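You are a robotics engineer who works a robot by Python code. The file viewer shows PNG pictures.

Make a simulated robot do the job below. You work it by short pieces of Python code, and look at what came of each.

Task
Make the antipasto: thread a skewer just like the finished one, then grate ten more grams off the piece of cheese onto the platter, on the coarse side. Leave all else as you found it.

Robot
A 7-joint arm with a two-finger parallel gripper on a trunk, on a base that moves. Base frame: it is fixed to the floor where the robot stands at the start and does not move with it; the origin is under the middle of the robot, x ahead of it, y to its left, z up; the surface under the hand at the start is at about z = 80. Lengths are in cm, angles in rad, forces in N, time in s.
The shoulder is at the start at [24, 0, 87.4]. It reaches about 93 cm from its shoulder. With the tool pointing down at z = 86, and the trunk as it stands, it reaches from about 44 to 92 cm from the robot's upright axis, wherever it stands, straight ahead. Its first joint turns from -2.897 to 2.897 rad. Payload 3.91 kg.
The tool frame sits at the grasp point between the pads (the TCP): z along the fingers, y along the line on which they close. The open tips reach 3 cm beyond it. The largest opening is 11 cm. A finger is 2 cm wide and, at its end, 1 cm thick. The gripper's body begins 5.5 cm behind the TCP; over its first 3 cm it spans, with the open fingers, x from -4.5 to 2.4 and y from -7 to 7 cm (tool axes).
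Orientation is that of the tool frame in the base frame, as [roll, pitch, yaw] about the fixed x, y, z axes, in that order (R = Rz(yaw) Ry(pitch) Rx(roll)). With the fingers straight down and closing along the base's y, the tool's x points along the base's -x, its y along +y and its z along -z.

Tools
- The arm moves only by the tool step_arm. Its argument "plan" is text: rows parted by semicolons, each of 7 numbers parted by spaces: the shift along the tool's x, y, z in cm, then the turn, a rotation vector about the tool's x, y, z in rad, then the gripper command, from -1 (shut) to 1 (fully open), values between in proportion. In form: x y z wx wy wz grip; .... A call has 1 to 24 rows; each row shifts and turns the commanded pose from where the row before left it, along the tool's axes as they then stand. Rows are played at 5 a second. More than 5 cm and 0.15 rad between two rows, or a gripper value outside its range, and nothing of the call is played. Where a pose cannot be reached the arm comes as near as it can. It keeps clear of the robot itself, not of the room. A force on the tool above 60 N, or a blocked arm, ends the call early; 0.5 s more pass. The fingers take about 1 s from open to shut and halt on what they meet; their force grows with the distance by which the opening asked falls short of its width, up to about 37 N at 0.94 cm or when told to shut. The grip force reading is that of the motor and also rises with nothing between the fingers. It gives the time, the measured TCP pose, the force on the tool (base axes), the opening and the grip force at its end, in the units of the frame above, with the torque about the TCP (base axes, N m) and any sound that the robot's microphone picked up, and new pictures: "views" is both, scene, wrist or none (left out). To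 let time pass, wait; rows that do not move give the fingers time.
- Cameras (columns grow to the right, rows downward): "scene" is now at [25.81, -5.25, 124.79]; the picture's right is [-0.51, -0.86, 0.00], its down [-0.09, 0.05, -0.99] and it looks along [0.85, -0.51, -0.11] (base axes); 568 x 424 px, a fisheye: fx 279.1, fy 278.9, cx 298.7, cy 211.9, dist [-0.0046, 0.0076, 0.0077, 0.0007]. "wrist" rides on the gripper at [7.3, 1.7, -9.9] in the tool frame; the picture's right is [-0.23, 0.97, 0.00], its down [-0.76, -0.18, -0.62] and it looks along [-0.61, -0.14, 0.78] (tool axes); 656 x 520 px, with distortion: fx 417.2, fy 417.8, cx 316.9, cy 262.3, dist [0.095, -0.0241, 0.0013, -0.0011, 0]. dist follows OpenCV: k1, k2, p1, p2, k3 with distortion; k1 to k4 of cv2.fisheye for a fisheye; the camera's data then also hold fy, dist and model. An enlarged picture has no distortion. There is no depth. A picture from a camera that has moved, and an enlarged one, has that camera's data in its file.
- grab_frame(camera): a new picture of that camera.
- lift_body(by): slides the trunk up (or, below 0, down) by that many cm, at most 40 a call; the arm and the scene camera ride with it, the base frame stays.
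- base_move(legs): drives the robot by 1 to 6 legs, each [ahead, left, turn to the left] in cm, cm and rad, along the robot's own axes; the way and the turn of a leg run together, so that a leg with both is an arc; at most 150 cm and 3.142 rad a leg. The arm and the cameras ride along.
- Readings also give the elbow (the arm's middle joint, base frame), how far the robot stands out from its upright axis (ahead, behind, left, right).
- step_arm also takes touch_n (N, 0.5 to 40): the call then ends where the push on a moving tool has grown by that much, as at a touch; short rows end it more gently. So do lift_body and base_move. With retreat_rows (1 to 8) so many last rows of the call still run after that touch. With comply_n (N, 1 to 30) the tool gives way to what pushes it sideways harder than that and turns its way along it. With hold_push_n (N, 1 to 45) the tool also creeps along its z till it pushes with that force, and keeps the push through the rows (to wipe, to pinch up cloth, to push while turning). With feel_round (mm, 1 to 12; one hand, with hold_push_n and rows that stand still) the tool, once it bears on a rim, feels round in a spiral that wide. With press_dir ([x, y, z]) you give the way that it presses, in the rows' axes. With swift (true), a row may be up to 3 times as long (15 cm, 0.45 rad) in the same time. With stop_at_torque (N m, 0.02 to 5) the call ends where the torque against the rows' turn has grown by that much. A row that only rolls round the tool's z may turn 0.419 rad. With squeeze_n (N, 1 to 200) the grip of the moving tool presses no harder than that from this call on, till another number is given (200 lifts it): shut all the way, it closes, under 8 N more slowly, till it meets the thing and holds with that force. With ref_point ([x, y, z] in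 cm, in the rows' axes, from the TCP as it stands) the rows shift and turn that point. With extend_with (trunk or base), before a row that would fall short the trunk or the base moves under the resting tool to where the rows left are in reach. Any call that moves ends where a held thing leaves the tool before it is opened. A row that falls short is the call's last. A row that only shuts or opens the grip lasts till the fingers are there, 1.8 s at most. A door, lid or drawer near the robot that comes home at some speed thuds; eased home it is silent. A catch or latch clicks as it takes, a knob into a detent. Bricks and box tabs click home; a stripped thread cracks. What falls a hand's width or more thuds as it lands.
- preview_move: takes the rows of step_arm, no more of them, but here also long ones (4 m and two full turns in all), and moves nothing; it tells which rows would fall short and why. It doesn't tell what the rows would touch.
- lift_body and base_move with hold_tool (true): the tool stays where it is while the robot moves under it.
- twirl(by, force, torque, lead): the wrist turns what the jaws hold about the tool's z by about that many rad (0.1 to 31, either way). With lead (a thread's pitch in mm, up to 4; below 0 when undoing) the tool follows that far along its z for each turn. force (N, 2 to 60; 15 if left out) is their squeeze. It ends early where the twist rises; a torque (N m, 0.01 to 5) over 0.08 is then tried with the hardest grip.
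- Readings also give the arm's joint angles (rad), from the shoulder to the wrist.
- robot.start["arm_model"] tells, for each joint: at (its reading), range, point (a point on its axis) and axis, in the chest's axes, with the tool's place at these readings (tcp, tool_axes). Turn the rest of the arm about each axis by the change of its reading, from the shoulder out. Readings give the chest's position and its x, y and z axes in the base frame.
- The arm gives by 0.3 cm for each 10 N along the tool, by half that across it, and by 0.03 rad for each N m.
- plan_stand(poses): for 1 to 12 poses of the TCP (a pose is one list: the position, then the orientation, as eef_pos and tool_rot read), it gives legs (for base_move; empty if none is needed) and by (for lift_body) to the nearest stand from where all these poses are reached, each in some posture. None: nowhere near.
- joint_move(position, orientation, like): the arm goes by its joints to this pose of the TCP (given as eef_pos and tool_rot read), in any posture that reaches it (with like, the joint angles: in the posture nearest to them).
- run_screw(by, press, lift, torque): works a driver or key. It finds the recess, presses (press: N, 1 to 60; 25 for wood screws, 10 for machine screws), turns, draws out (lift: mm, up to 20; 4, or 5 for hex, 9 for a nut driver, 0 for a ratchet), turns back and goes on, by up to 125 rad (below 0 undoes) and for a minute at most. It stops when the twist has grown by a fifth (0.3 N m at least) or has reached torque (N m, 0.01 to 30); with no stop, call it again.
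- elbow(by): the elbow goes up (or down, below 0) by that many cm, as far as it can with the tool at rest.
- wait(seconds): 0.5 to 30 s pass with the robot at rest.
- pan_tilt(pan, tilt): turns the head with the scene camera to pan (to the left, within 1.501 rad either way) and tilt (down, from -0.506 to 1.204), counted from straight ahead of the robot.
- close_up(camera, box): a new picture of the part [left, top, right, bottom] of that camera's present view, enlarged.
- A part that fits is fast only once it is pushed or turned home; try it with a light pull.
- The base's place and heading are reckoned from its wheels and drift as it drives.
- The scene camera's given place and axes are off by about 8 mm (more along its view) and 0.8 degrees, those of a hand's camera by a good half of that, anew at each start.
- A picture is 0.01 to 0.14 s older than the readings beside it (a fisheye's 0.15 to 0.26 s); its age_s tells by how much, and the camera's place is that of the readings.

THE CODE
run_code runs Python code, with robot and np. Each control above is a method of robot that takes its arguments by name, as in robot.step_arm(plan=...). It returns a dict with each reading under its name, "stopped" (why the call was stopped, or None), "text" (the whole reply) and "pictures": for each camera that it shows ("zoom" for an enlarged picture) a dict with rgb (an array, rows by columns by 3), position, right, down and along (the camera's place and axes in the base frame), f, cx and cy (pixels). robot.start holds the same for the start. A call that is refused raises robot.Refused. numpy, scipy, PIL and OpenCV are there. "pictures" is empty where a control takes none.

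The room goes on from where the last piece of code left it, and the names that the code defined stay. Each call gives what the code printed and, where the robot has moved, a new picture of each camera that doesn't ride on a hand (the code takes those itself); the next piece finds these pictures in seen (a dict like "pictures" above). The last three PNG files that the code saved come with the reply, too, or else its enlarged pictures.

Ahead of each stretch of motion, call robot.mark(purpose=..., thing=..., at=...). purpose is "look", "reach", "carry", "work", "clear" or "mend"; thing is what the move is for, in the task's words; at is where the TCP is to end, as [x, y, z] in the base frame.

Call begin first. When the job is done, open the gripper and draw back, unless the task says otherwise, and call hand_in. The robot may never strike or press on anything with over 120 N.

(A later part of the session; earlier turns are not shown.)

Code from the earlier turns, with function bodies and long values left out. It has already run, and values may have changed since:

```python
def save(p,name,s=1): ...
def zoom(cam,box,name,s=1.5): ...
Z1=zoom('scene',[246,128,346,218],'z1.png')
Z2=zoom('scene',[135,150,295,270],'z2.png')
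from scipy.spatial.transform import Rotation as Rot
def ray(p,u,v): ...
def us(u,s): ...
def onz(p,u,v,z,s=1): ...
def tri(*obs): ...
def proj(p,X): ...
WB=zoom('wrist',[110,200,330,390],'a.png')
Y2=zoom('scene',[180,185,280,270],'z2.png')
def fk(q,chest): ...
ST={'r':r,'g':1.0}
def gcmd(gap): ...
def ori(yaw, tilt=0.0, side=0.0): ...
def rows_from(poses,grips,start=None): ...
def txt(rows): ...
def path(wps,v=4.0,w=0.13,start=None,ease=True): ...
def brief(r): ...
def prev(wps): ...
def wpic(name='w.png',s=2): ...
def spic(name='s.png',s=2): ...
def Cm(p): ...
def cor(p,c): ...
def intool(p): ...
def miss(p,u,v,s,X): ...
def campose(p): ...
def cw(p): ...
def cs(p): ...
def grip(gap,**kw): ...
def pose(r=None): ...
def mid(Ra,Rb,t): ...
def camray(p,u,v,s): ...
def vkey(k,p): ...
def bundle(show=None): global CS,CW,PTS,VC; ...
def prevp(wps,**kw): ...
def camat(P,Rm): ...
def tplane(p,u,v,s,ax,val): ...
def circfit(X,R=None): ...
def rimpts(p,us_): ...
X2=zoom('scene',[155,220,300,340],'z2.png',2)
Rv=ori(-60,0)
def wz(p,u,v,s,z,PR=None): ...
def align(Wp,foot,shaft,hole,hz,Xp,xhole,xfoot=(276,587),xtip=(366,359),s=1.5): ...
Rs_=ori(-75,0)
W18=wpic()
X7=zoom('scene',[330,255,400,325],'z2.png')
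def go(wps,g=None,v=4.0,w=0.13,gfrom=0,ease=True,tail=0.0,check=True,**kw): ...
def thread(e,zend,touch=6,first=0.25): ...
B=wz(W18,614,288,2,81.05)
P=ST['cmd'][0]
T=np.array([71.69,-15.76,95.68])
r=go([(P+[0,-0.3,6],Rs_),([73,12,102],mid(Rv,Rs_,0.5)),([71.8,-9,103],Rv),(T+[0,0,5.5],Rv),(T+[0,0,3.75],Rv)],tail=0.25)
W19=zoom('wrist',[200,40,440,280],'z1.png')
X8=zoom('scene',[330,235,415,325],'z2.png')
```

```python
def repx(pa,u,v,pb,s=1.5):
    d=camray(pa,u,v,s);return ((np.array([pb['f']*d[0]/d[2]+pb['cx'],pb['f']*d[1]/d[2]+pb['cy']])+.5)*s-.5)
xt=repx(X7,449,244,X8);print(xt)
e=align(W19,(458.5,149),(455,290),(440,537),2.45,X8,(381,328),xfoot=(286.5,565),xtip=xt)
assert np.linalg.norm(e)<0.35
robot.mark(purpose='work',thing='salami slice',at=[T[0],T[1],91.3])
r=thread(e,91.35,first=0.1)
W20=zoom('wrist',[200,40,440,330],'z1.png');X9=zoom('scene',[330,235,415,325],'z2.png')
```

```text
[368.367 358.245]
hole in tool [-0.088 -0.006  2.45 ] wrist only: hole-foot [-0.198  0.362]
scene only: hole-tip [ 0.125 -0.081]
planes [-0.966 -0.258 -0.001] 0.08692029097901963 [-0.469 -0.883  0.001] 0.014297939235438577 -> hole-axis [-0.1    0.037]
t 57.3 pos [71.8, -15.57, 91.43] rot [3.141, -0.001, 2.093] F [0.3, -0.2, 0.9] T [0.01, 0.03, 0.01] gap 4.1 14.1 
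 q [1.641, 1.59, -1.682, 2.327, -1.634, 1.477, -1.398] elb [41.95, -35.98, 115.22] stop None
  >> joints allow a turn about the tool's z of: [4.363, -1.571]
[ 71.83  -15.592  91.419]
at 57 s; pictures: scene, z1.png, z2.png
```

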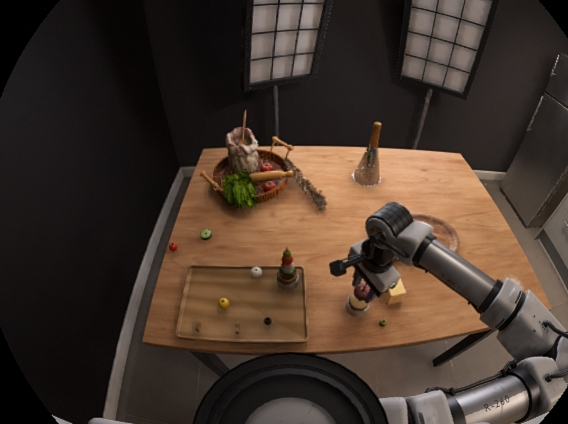

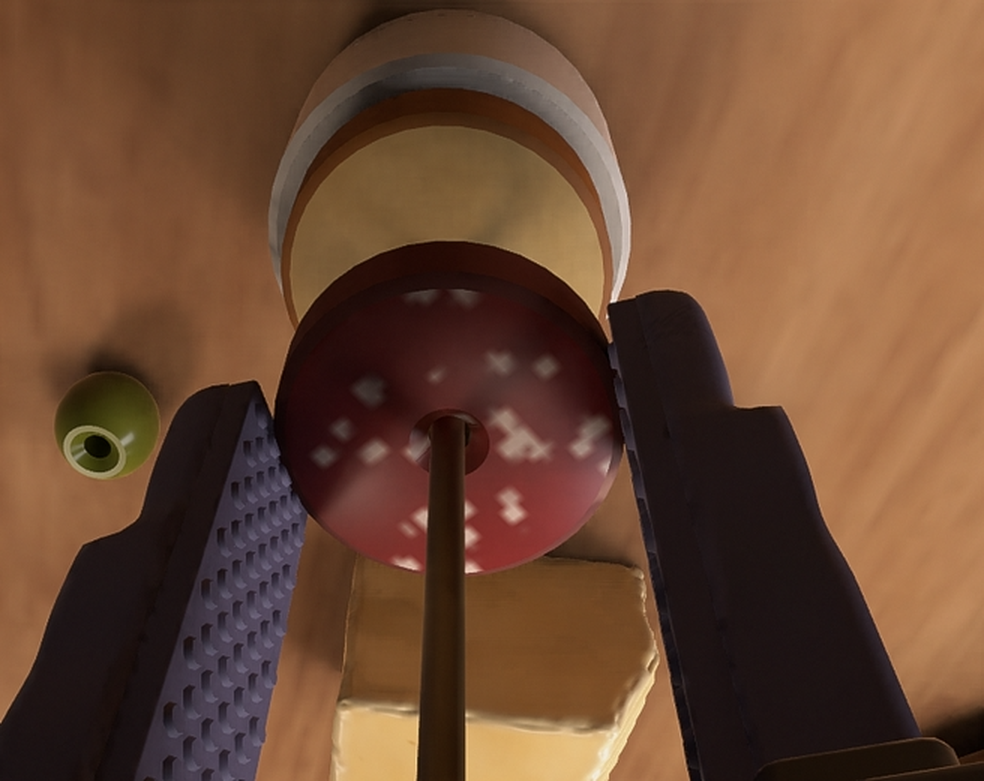

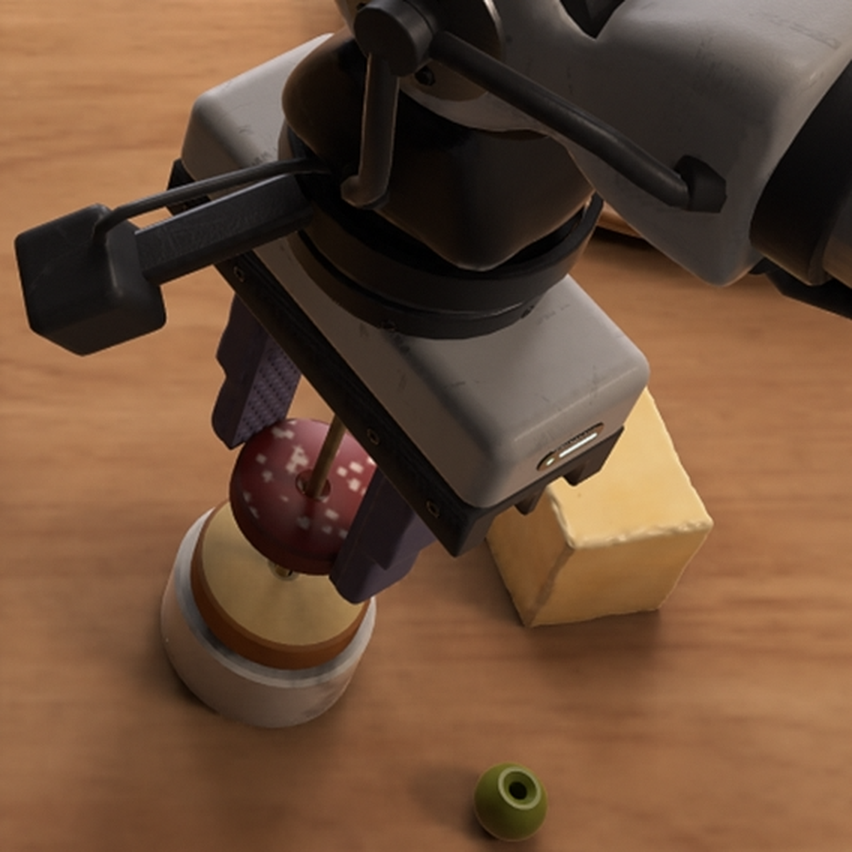

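```python
robot.mark(purpose='clear',thing='salami slice',at=[T[0],T[1],101])
r=grip(5.5)
P=ST['cmd'][0]
robot.mark(purpose='reach',thing='cucumber slice',at=[94.5,27.8,83.3])
r=go([([P[0],P[1],99.5],Rv),([P[0]+3,P[1]+6,103.5],Rv),([86,13,102],Rv),([93.6,26,93],Rv),([94.5,27.8,87.5],Rv)])
W21=wpic();X10=zoom('scene',[330,235,415,325],'z2.png')
```

```text
t 58.2 pos [71.81, -15.6, 91.42] rot [-3.14, -0.001, 2.093] F [0.5, 0.3, 0.1] T [-0.01, 0.0, 0.0] gap 5.58 0.2 
 q [1.641, 1.59, -1.682, 2.327, -1.634, 1.477, -1.398] elb [41.95, -35.98, 115.22] stop None
  >> mean force: [-0.03, 0.02, 0.21]
  >> joints allow a turn about the tool's z of: [4.363, -1.571]
t 62.0 pos [94.4, 27.75, 87.43] rot [-3.139, 0.0, 2.092] F [0.2, -0.5, -0.2] T [-0.03, 0.01, 0.01] gap 5.58 0.1 
 q [0.195, 1.583, -1.778, 1.346, -1.511, 1.372, -0.944] elb [76.65, -3.34, 114.94] stop None
  >> joints allow a turn about the tool's z of: [4.014, -1.92]
 err [-0.004 -0.084 -0.023] [-0.001  0.002 -0.001] rows 17
at 62 s; pictures: scene, w.png, z2.png
```

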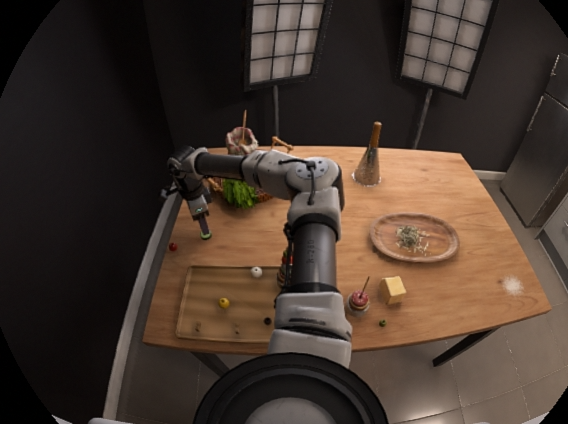

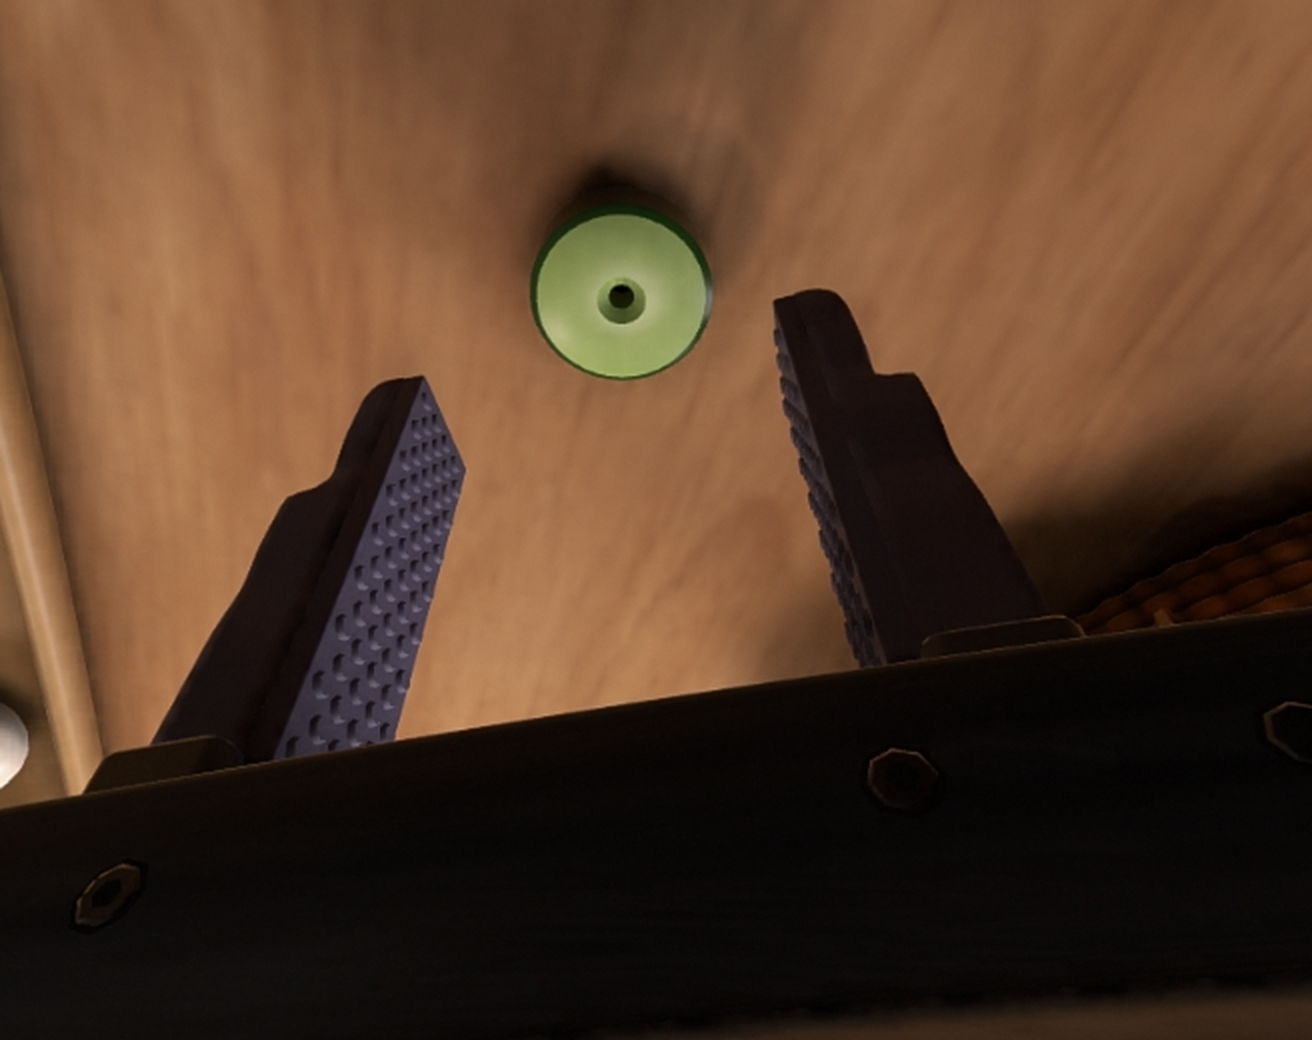

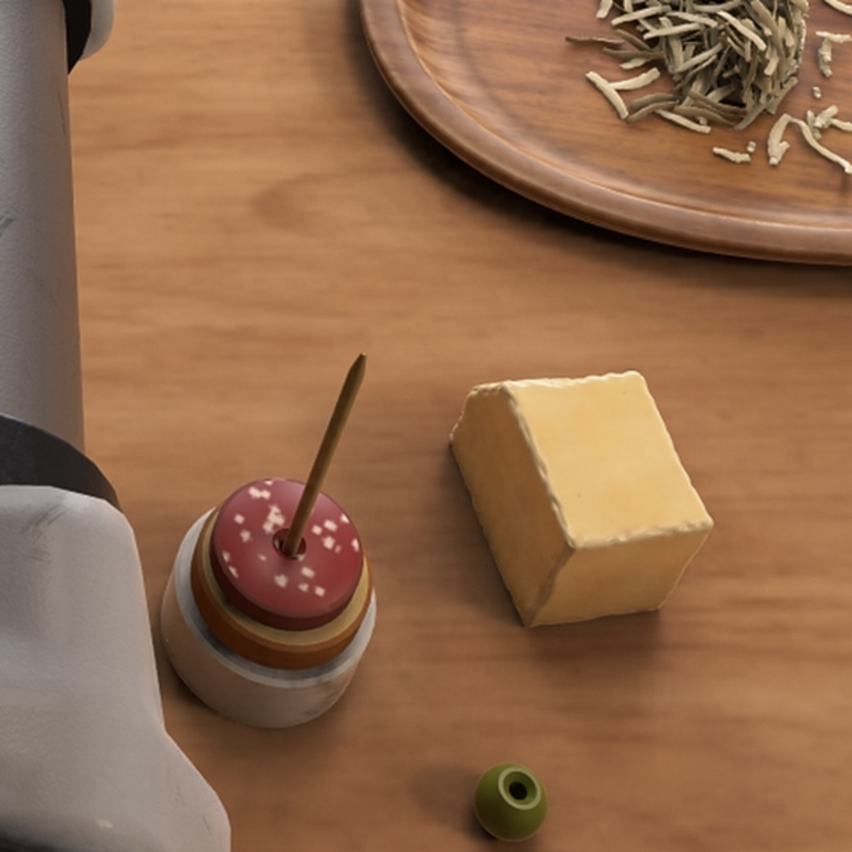

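```python
tp=onz(cs(X10),363,353,95.68,1.5);print('tip',tp)
B=wz(W21,621,301,2,81.2);print(B,pose()[0])
r=go([([B[0],B[1],83.3],Rv)],g=gcmd(4.8),v=1.6)
r=grip(0,squeeze_n=15);zg=pose()[0][2];print(pose()[0])
assert r['finger_gap']>3
P=ST['cmd'][0]
T=tp+[0.02,0.05,0]
robot.mark(purpose='carry',thing='cucumber slice',at=[T[0],T[1],99.4])
r=go([(P+[-0.2,-0.3,6],Rv),([86,13,102],Rv),([74.5,-10,103.3],Rv),(T+[0,0,5.5],Rv),(T+[0,0,zg-80+0.45],Rv)],tail=0.25)
W22=zoom('wrist',[200,40,440,280],'z1.png');X11=zoom('scene',[330,235,415,325],'z2.png')
```

```text
tip [ 71.835 -15.781  95.68 ]
[94.622 27.886 81.2  ] [94.496 27.716 87.477]
t 63.2 pos [94.4, 27.94, 83.39] rot [-3.141, 0.001, 2.095] F [1.0, -0.2, 0.4] T [-0.01, 0.0, -0.02] gap 4.76 0.1 
 q [0.171, 1.525, -1.817, 1.302, -1.548, 1.323, -0.953] elb [76.95, -2.41, 112.72] stop None
  >> joints allow a turn about the tool's z of: [4.014, -1.92]
 err [-0.138  0.047  0.083] [-0.002  0.002  0.   ] rows 4
t 64.4 pos [94.39, 27.93, 83.4] rot [-3.141, 0.001, 2.095] F [-0.2, -0.2, 0.1] T [0.02, 0.03, 0.0] gap 3.52 12.6 
 q [0.171, 1.527, -1.817, 1.304, -1.548, 1.323, -0.953] elb [76.95, -2.41, 112.72] stop None
  >> mean force: [-0.18, 0.16, -0.2]
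  >> joints allow a turn about the tool's z of: [4.014, -1.92]
[94.477 27.923 83.394]
t 68.3 pos [71.5, -15.44, 99.37] rot [-3.141, 0.001, 2.095] F [-0.9, 0.1, -0.8] T [0.02, -0.02, 0.04] gap 3.52 12.4 
 q [1.656, 1.684, -1.468, 2.332, -1.417, 1.569, -1.407] elb [41.71, -35.65, 119.55] stop None
  >> joints allow a turn about the tool's z of: [3.316, -1.571]
 err [-0.353  0.227 -0.099] [-0.001  0.001 -0.001] rows 17
at 68 s; pictures: scene, z1.png, z2.png
```

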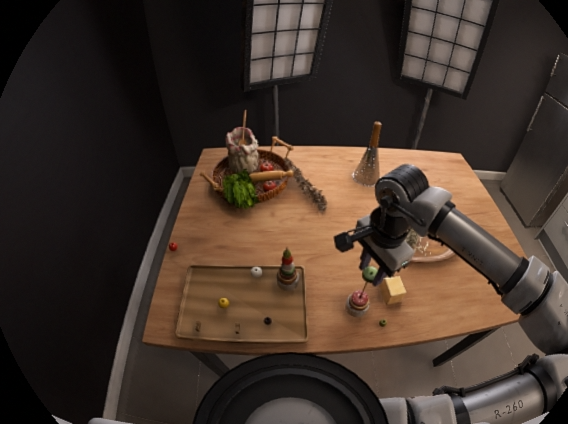

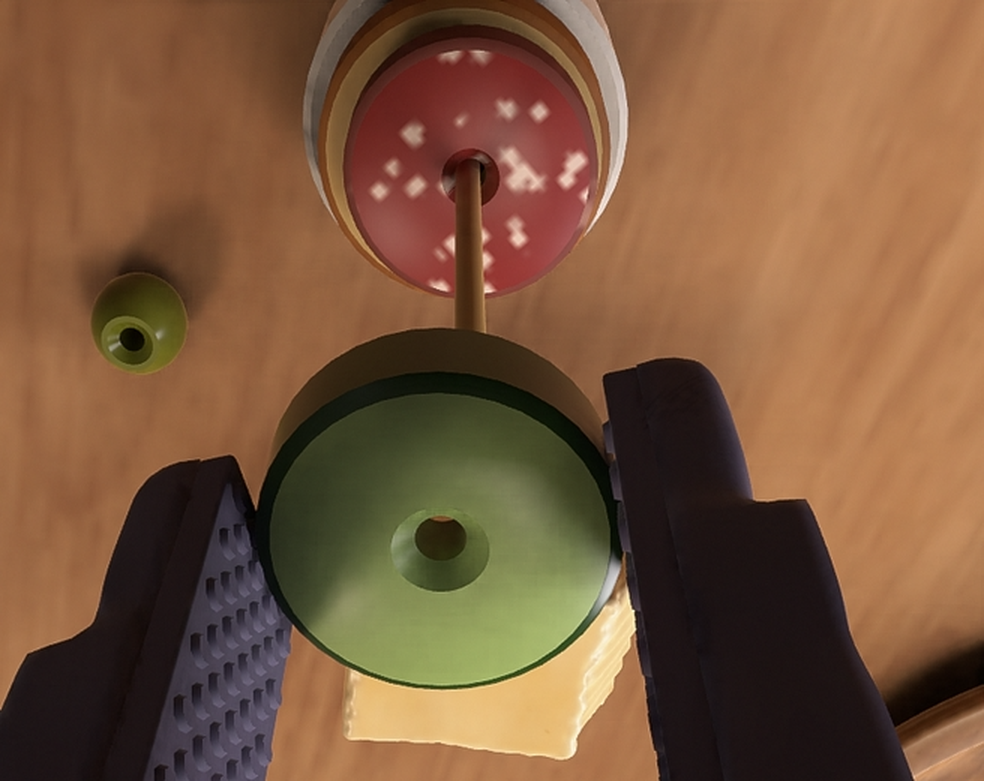

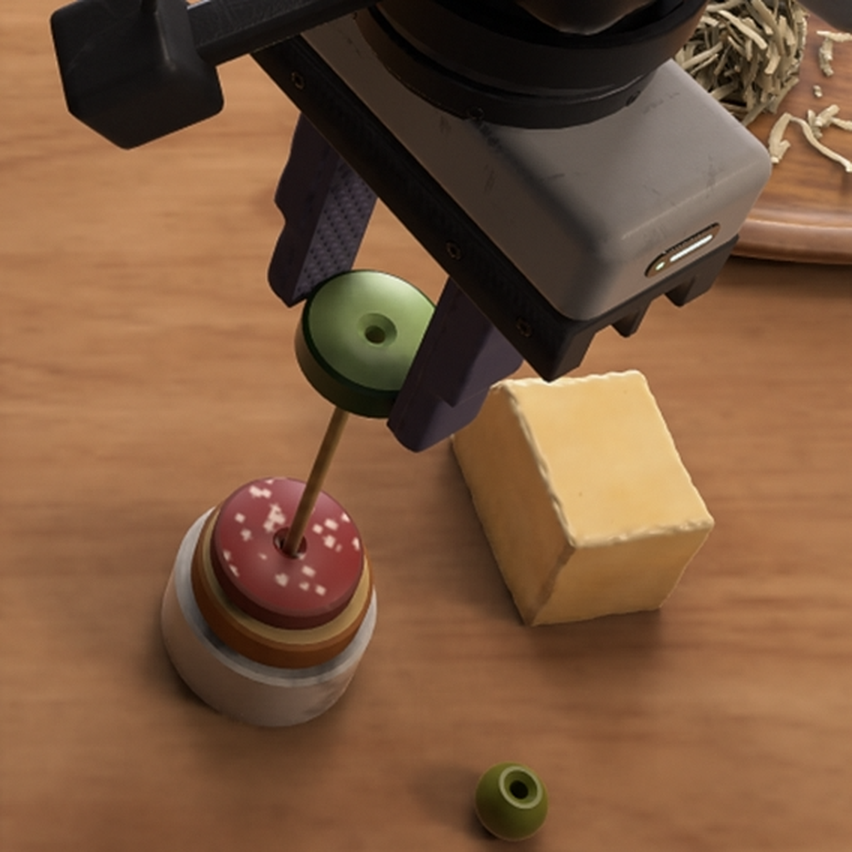

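```python
e=align(W22,(468.5,177),(471,327),(440,549),2.2,X11,(376,330),xfoot=(291,544),xtip=(363.3,352.5))
assert np.linalg.norm(e)<0.5
robot.mark(purpose='work',thing='cucumber slice',at=[T[0],T[1],91.3])
r=thread(e*0.8,91.35,first=0.05,touch=4)
W23=zoom('wrist',[200,40,440,330],'z1.png');X12=zoom('scene',[330,235,415,325],'z2.png')
```

```text
hole in tool [-0.072  0.003  2.2  ] wrist only: hole-foot [-0.508  0.85 ]
scene only: hole-tip [-0.297  0.063]
planes [-0.953 -0.302  0.008] 0.33512651604447813 [-0.456 -0.89   0.008] 0.09129971476503478 -> hole-axis [-0.381  0.093]
t 72.5 pos [72.03, -15.7, 91.29] rot [-3.141, 0.001, 2.095] F [-0.8, -0.1, -0.4] T [0.0, -0.01, -0.01] gap 3.52 12.3 
 q [1.63, 1.599, -1.684, 2.32, -1.627, 1.471, -1.398] elb [42.03, -35.94, 115.58] stop None
  >> joints allow a turn about the tool's z of: [4.363, -1.571]
[ 72.059 -15.65   91.337]
at 73 s; pictures: scene, z1.png, z2.png
```

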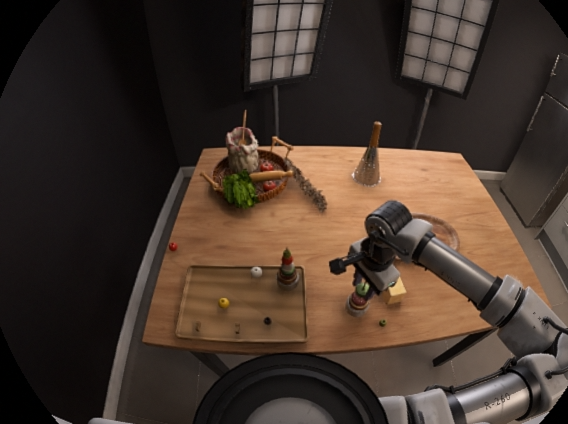

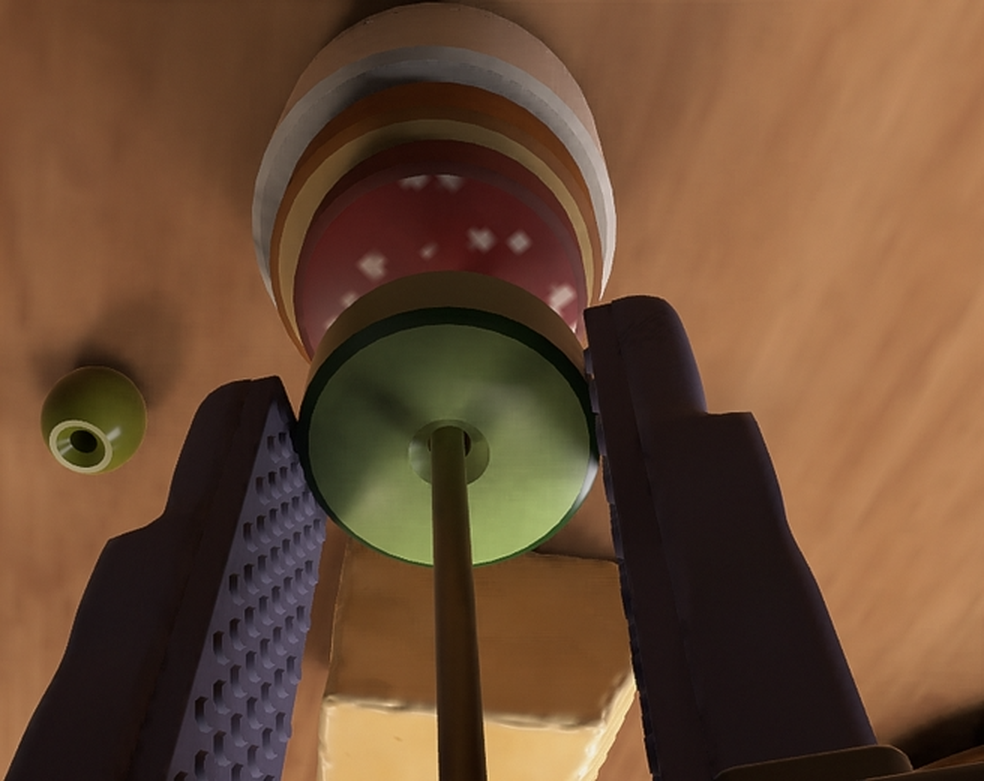

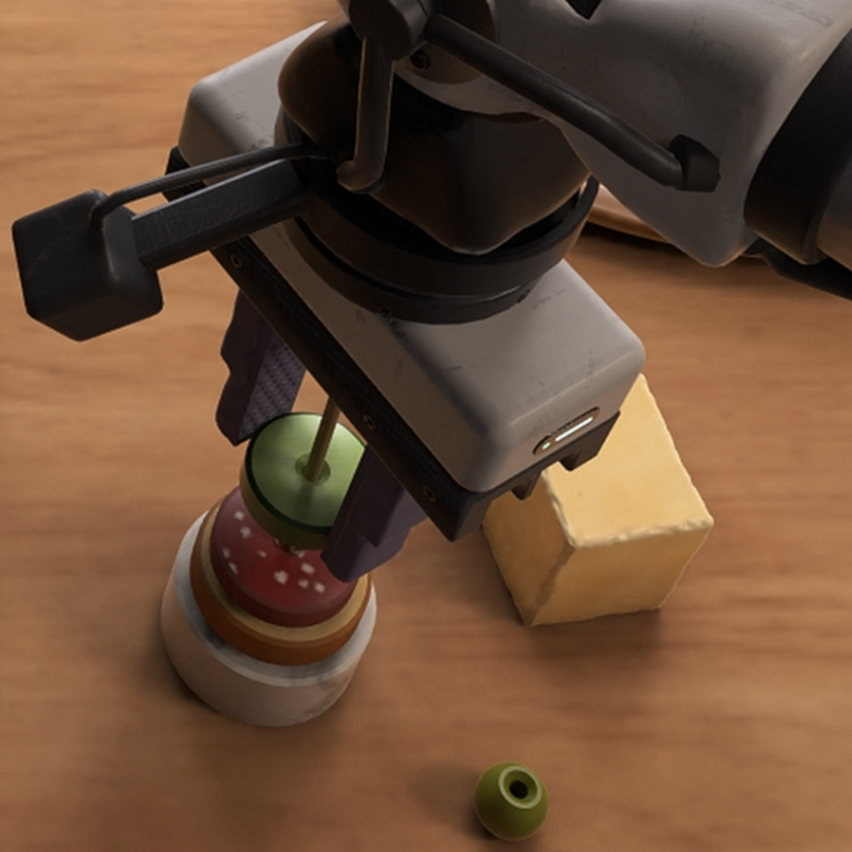

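```python
print('rim',[onz(cs(X2),843,v,z,2)[0] for v,z in ((398,81.6),(406,81.6),(418,80.7))],[onz(cs(Z2),600,v,z,1.5)[0] for v,z in ((342,81.6),(342,82))])
robot.mark(purpose='clear',thing='cucumber slice',at=[T[0],T[1],101])
r=grip(4.9)
P=ST['cmd'][0];Rz=ori(-82,0)
robot.mark(purpose='reach',thing='mozzarella ball',at=[81.1,10.35,84.3])
r=go([([P[0],P[1],99.5],Rv),([P[0]+2,P[1]+5,103],Rv),([80.3,8.5,102],Rz),([81.1,10.4,97],Rz),([81.1,10.4,90],Rz)])
W24=wpic();X13=zoom('scene',[330,235,415,325],'z2.png');X14=zoom('scene',[215,200,315,300],'z3.png')
```

```text
rim [np.float64(83.32345967160332), np.float64(82.94324928133287), np.float64(82.9472687589912)] [np.float64(83.1194673364595), np.float64(82.50959227961657)]
t 73.3 pos [72.02, -15.7, 91.29] rot [-3.141, 0.001, 2.095] F [0.7, 0.2, -0.8] T [0.0, 0.0, -0.02] gap 4.91 0.0 
 q [1.63, 1.599, -1.684, 2.32, -1.627, 1.471, -1.398] elb [42.03, -35.94, 115.58] stop None
  >> mean force: [0.13, 0.2, -0.05]
  >> joints allow a turn about the tool's z of: [4.363, -1.571]
t 76.3 pos [81.13, 10.03, 89.75] rot [-3.139, -0.006, 1.709] F [0.1, 0.1, 0.4] T [-0.04, 0.01, 0.0] gap 4.91 0.0 
 q [0.791, 1.709, -1.787, 2.1, -1.553, 1.311, -0.412] elb [68.38, -22.52, 119.27] stop None
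  >> joints allow a turn about the tool's z of: [3.316, -2.443]
 err [ 0.054 -0.338 -0.305] [ 0.005  0.005 -0.001] rows 13
at 76 s; pictures: scene, w.png, z2.png, z3.png
```

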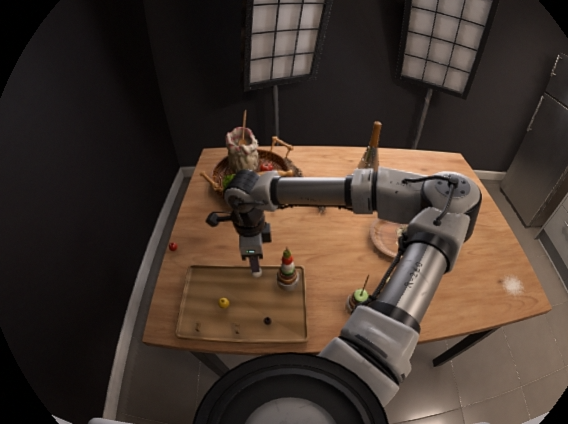

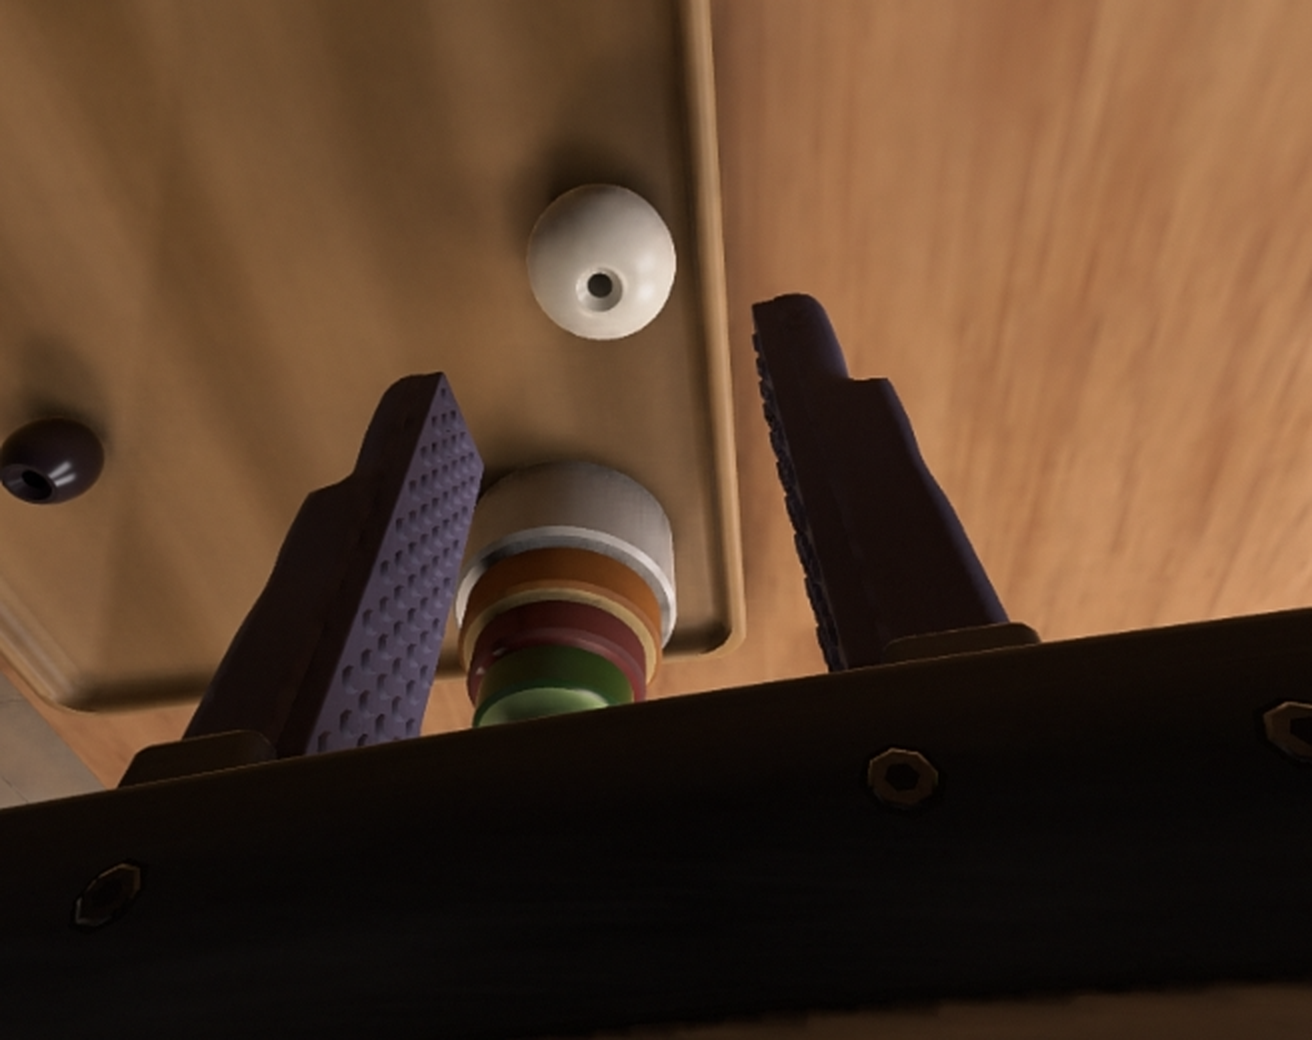

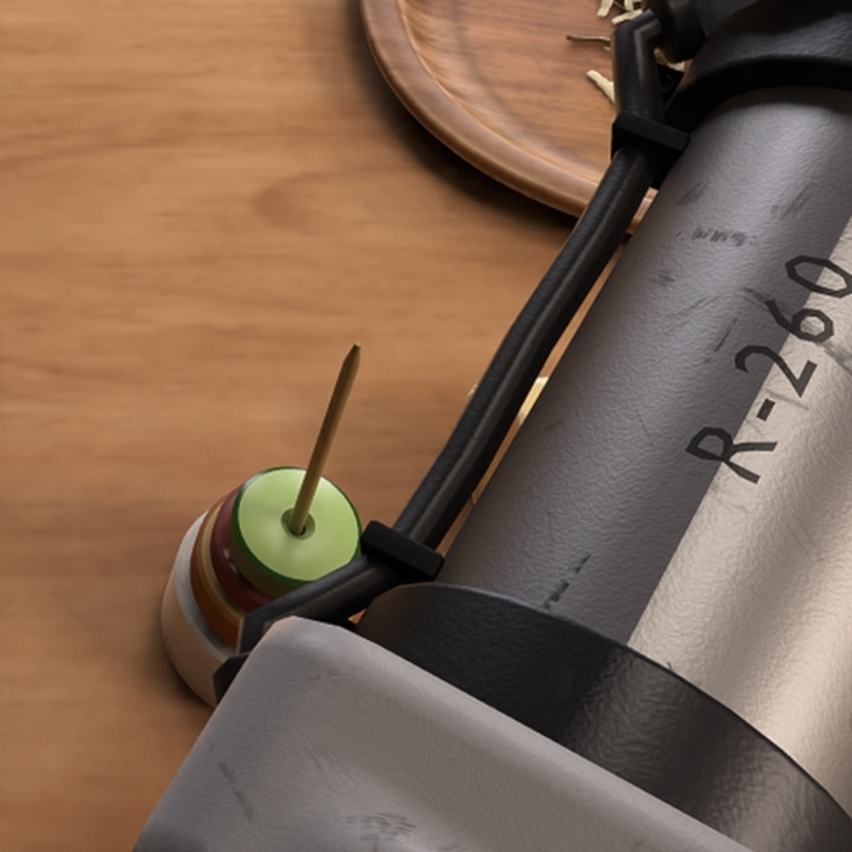

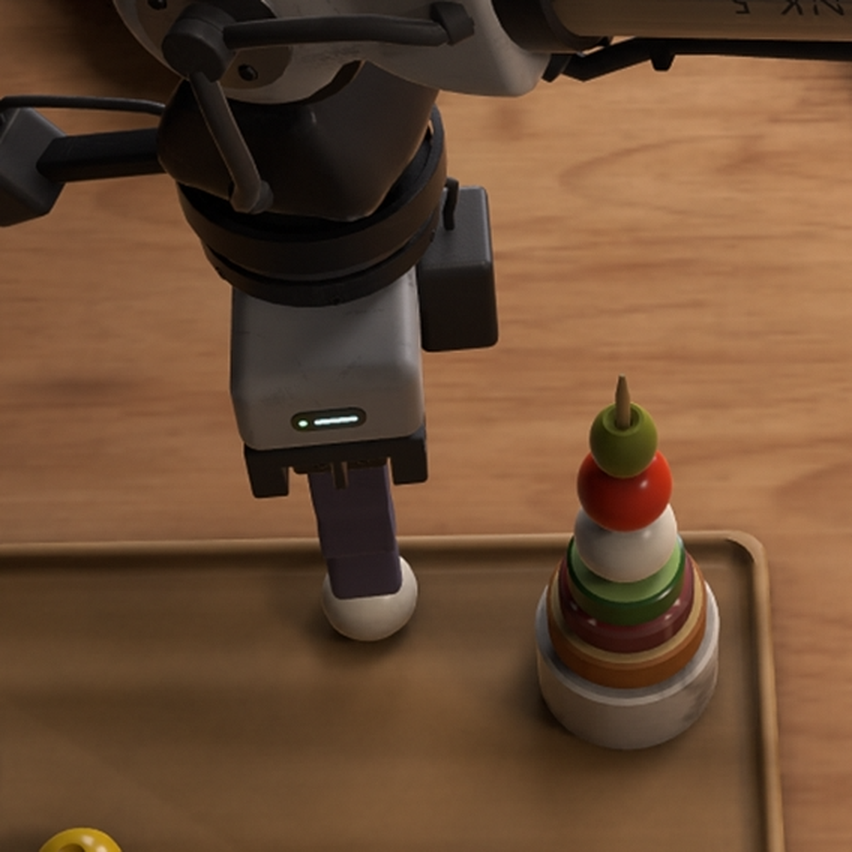

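```python
for z in (81.2,81.4,81.6): print(z,wz(W24,725,270,2,z),onz(cs(X14),300,538,z,1.5),onz(cs(Z2),600,342,z,1.5))
print('ball',tri((cw(W24),601.5,261.5,2),(cs(X2),843,445,2)),tri((cs(Z1),60,624,1.5),(cw(WB),716,235,1.5),(cs(Y2),673,212,1.5)))
B=wz(W24,599,290,2,83.08);print(B,wz(W24,601.5,261.5,2,81.85),np.linalg.norm(wz(W24,528,261,2,81.85)-wz(W24,676,261,2,81.85)))
print('tip',onz(cs(X13),358,344,95.68,1.5),ST['cmd'][0],pose()[0])
```

```text
81.2 [83.527  9.741 81.2  ] [83.485 13.058 81.2  ] [83.729 13.395 81.2  ]
81.4 [83.512  9.822 81.4  ] [83.356 13.017 81.4  ] [83.424 13.323 81.4  ]
81.6 [83.497  9.903 81.6  ] [83.226 12.976 81.6  ] [83.119 13.252 81.6  ]
ball (array([80.953, 10.41 , 81.82 ]), [0.05, 0.05]) (array([81.238, 10.323, 81.801]), [0.06, 0.04, 0.05])
[80.887 10.324 83.08 ] [80.912 10.416 81.85 ] 3.0872069763454526
tip [ 72.043 -15.679  95.68 ] [81.1 10.4 90. ] [81.154 10.062 89.695]
at 76 s; pictures: none, as the robot has not moved
```

```python
r=go([([81.0,10.4,85.6],Rz)],g=gcmd(4.2),v=1.6)
p=pose()[0];c=ST['cmd'][0]
r=go([(c+[0.7*(80.98-p[0]),0.7*(10.35-p[1]),84.52-p[2]],Rz)],v=0.45,touch_n=3,ease=False)
W25=wpic('a.png',1.5)
```

```text
t 77.6 pos [80.87, 10.49, 85.43] rot [-3.137, -0.006, 1.709] F [-0.4, -0.7, -0.8] T [-0.01, 0.05, 0.01] gap 4.22 0.1 
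 q [0.761, 1.655, -1.873, 2.082, -1.639, 1.264, -0.384] elb [69.31, -22.32, 117.26] stop None
  >> joints allow a turn about the tool's z of: [3.316, -2.618]
 err [-0.116  0.109 -0.103] [ 0.005  0.006 -0.001] rows 4
t 78.7 pos [80.84, 10.38, 84.49] rot [-3.139, -0.006, 1.709] F [0.3, -0.6, -0.9] T [-0.02, -0.02, -0.02] gap 4.22 0.0 
 q [0.761, 1.642, -1.892, 2.075, -1.658, 1.251, -0.386] elb [69.67, -21.89, 116.79] stop None
  >> joints allow a turn about the tool's z of: [3.665, -2.618]
 err [-0.154  0.097 -0.105] [ 0.006  0.005 -0.002] rows 3
at 79 s; pictures: scene, a.png
```

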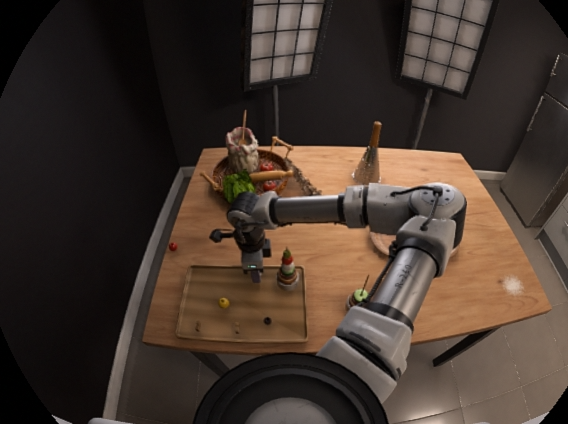

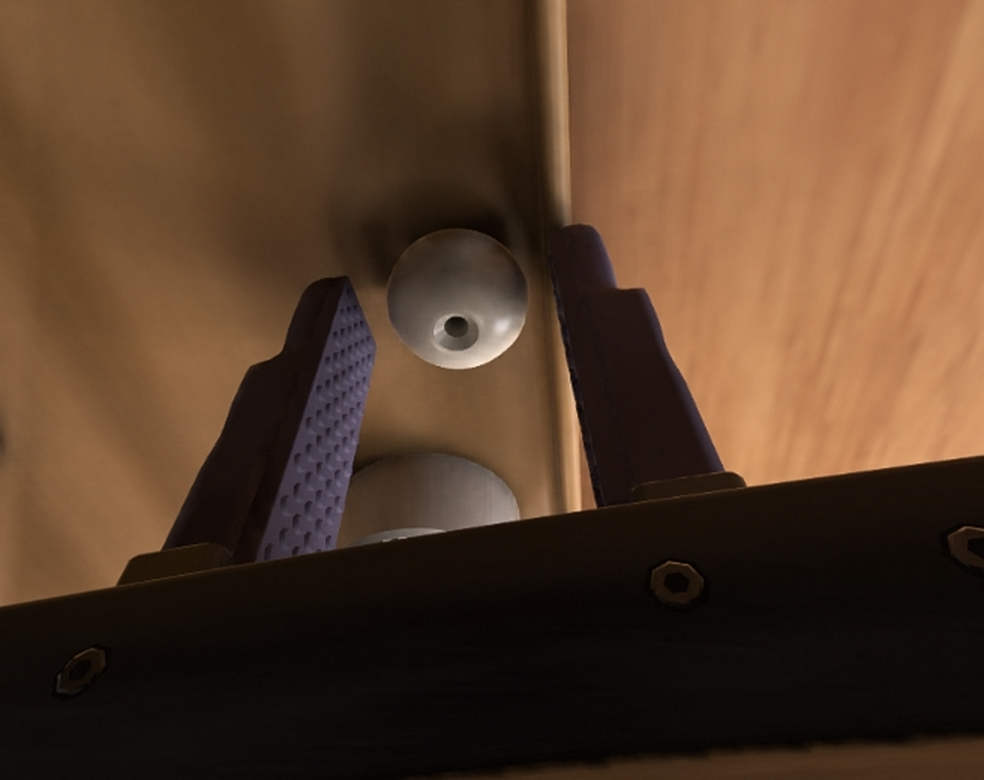

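```python
r=grip(0,squeeze_n=10);zg=pose()[0][2];print(pose()[0])
assert 2.5<r['finger_gap']<3.2
P=ST['cmd'][0]
T=np.array([72.04,-15.66,95.68])
robot.mark(purpose='carry',thing='mozzarella ball',at=[T[0],T[1],100])
r=go([([P[0],P[1],97],Rz),([80.3,8.5,102.5],Rz),([74,-11,103.5],Rv),(T+[0,0,6],Rv),(T+[0,0,zg-80.6+0.55],Rv)],tail=0.25)
W26=zoom('wrist',[200,40,440,280],'z1.png');X15=zoom('scene',[330,235,415,325],'z2.png')
```

```text
t 80.2 pos [80.84, 10.38, 84.49] rot [-3.139, -0.006, 1.709] F [0.1, -0.7, -0.1] T [0.0, -0.03, -0.01] gap 3.0 8.4 
 q [0.761, 1.642, -1.892, 2.075, -1.658, 1.251, -0.386] elb [69.67, -21.89, 116.79] stop None
  >> mean force: [0.15, 0.06, -0.09]
  >> joints allow a turn about the tool's z of: [3.665, -2.618]
[80.913 10.386 84.517]
t 83.2 pos [71.97, -15.65, 100.13] rot [3.14, -0.002, 2.098] F [0.7, 0.3, 0.2] T [0.0, 0.0, -0.01] gap 3.0 9.7 
 q [1.644, 1.682, -1.45, 2.311, -1.405, 1.583, -1.414] elb [42.04, -35.61, 119.39] stop None
  >> joints allow a turn about the tool's z of: [3.142, -1.571]
 err [-0.009  0.05  -0.049] [0.003 0.    0.003] rows 13
at 83 s; pictures: scene, z1.png, z2.png
```

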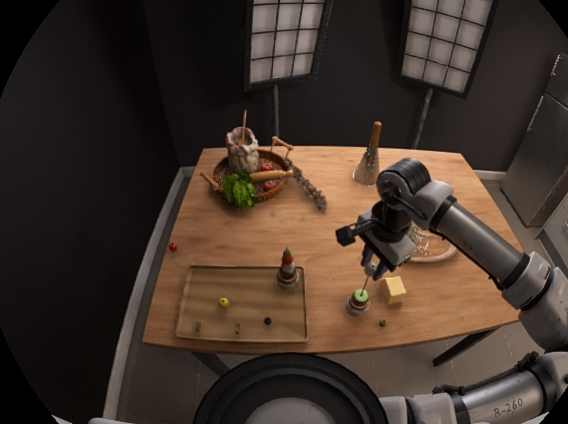

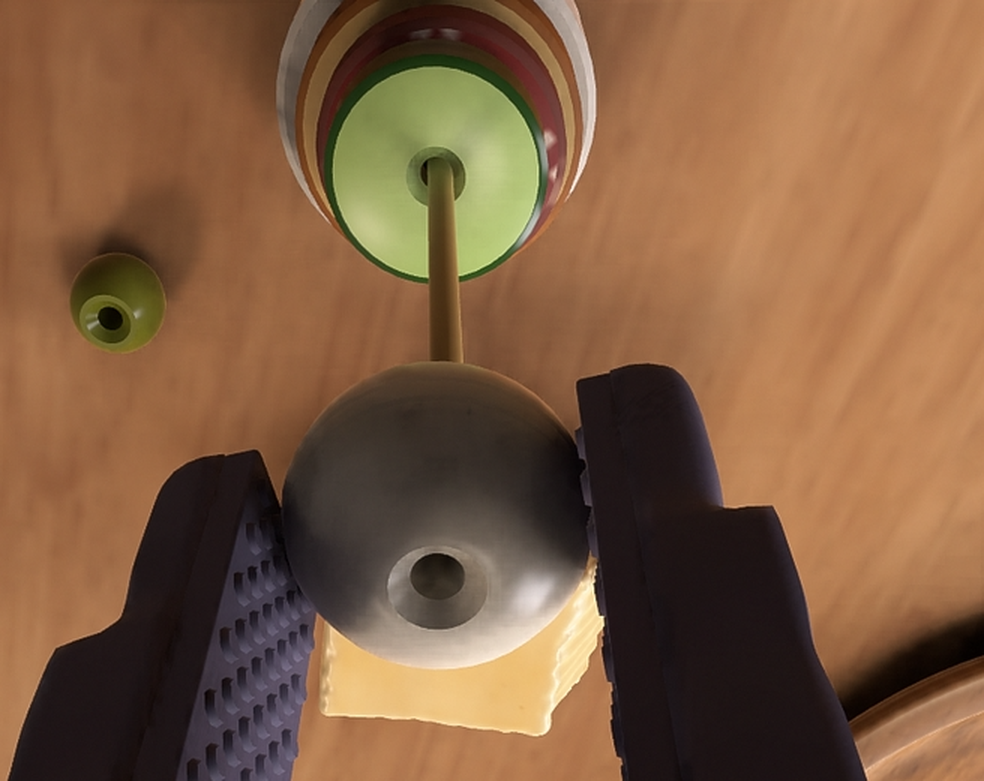

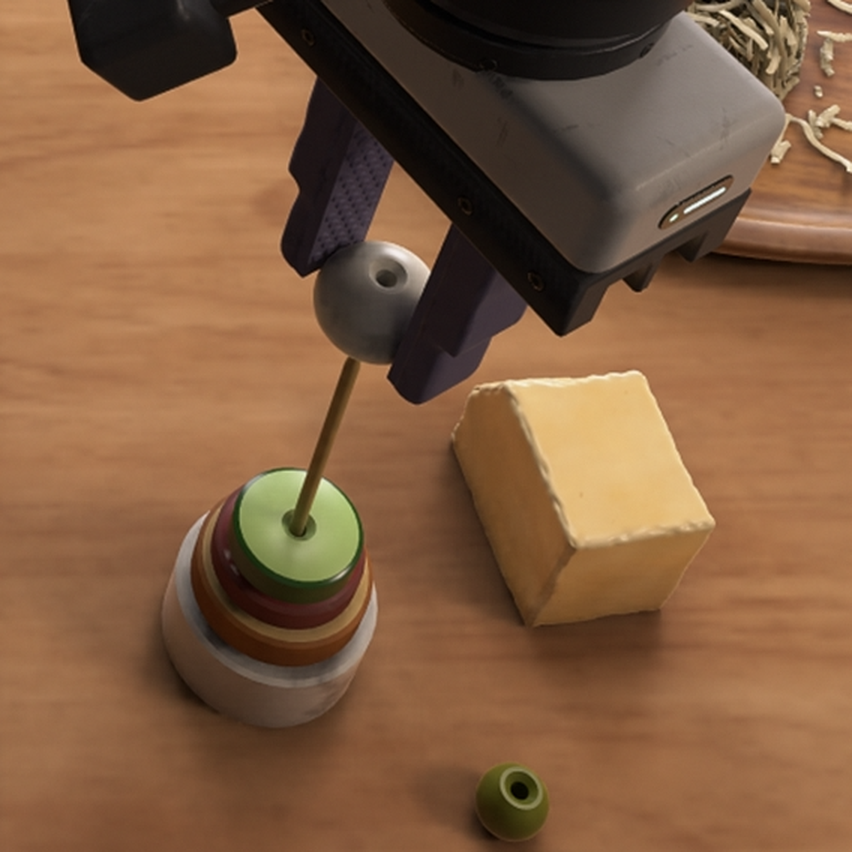

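```python
def thread(e,zend,touch=4,first=0.1,lean=(0,0)):
    P,Rm=ST.get('cmd') or pose();Q=P-np.r_[e,0]
    zs=[P[2]-first]
    while zs[-1]>zend: zs.append(max(zend,zs[-1]-(0.3 if len(zs)<4 else 0.5)))
    f=lambda z:max(0,(P[2]-1.2-z)/(P[2]-1.2-zend))
    ps=[(np.array([Q[0]+lean[0]*f(z),Q[1]+lean[1]*f(z),z]),Rm) for z in zs]
    r=robot.step_arm(plan=txt(rows_from(ps,[-1]*len(ps),(P,Rm))),views='none',touch_n=touch);ST['r']=r;brief(r);print(pose()[0])
    ST['cmd']=None if r['stopped'] else ps[-1];return r
e1=align(W26,(440,176),(447,360),(437,587),1.45,X15,(388,272),xfoot=(299,522),xtip=(359,345))
e=align(W26,(440,176),(447,360),(436,514),2.7,X15,(376,302),xfoot=(299,522),xtip=(359,345))
assert np.linalg.norm(e)<0.35
robot.mark(purpose='work',thing='mozzarella ball',at=[T[0],T[1],91.3])
r=thread(e*0.7,91.2,lean=(-0.25,-0.08))
W27=zoom('wrist',[200,40,440,330],'z1.png');X16=zoom('scene',[330,235,415,325],'z2.png')
```

```text
hole in tool [-0.015  0.002  1.45 ] wrist only: hole-foot [-0.096  1.171]
scene only: hole-tip [ 0.231 -0.134]
planes [-0.949 -0.315  0.029] 0.17155566876438827 [-0.43  -0.903  0.024] 0.09291184908449503 -> hole-axis [-0.174 -0.02 ]
hole in tool [ 0.031 -0.021  2.7  ] wrist only: hole-foot [-0.139  1.204]
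scene only: hole-tip [ 0.173 -0.096]
planes [-0.949 -0.315  0.029] 0.1667047259327857 [-0.43  -0.903  0.024] 0.053756511986397054 -> hole-axis [-0.185  0.029]
t 87.6 pos [71.74, -15.79, 91.16] rot [3.14, -0.002, 2.098] F [0.4, 0.1, 0.0] T [0.01, -0.02, 0.0] gap 3.0 8.5 
 q [1.641, 1.587, -1.686, 2.325, -1.637, 1.475, -1.403] elb [42.09, -35.85, 115.44] stop None
  >> joints allow a turn about the tool's z of: [4.363, -1.571]
[ 71.75  -15.775  91.117]
at 88 s; pictures: scene, z1.png, z2.png
```

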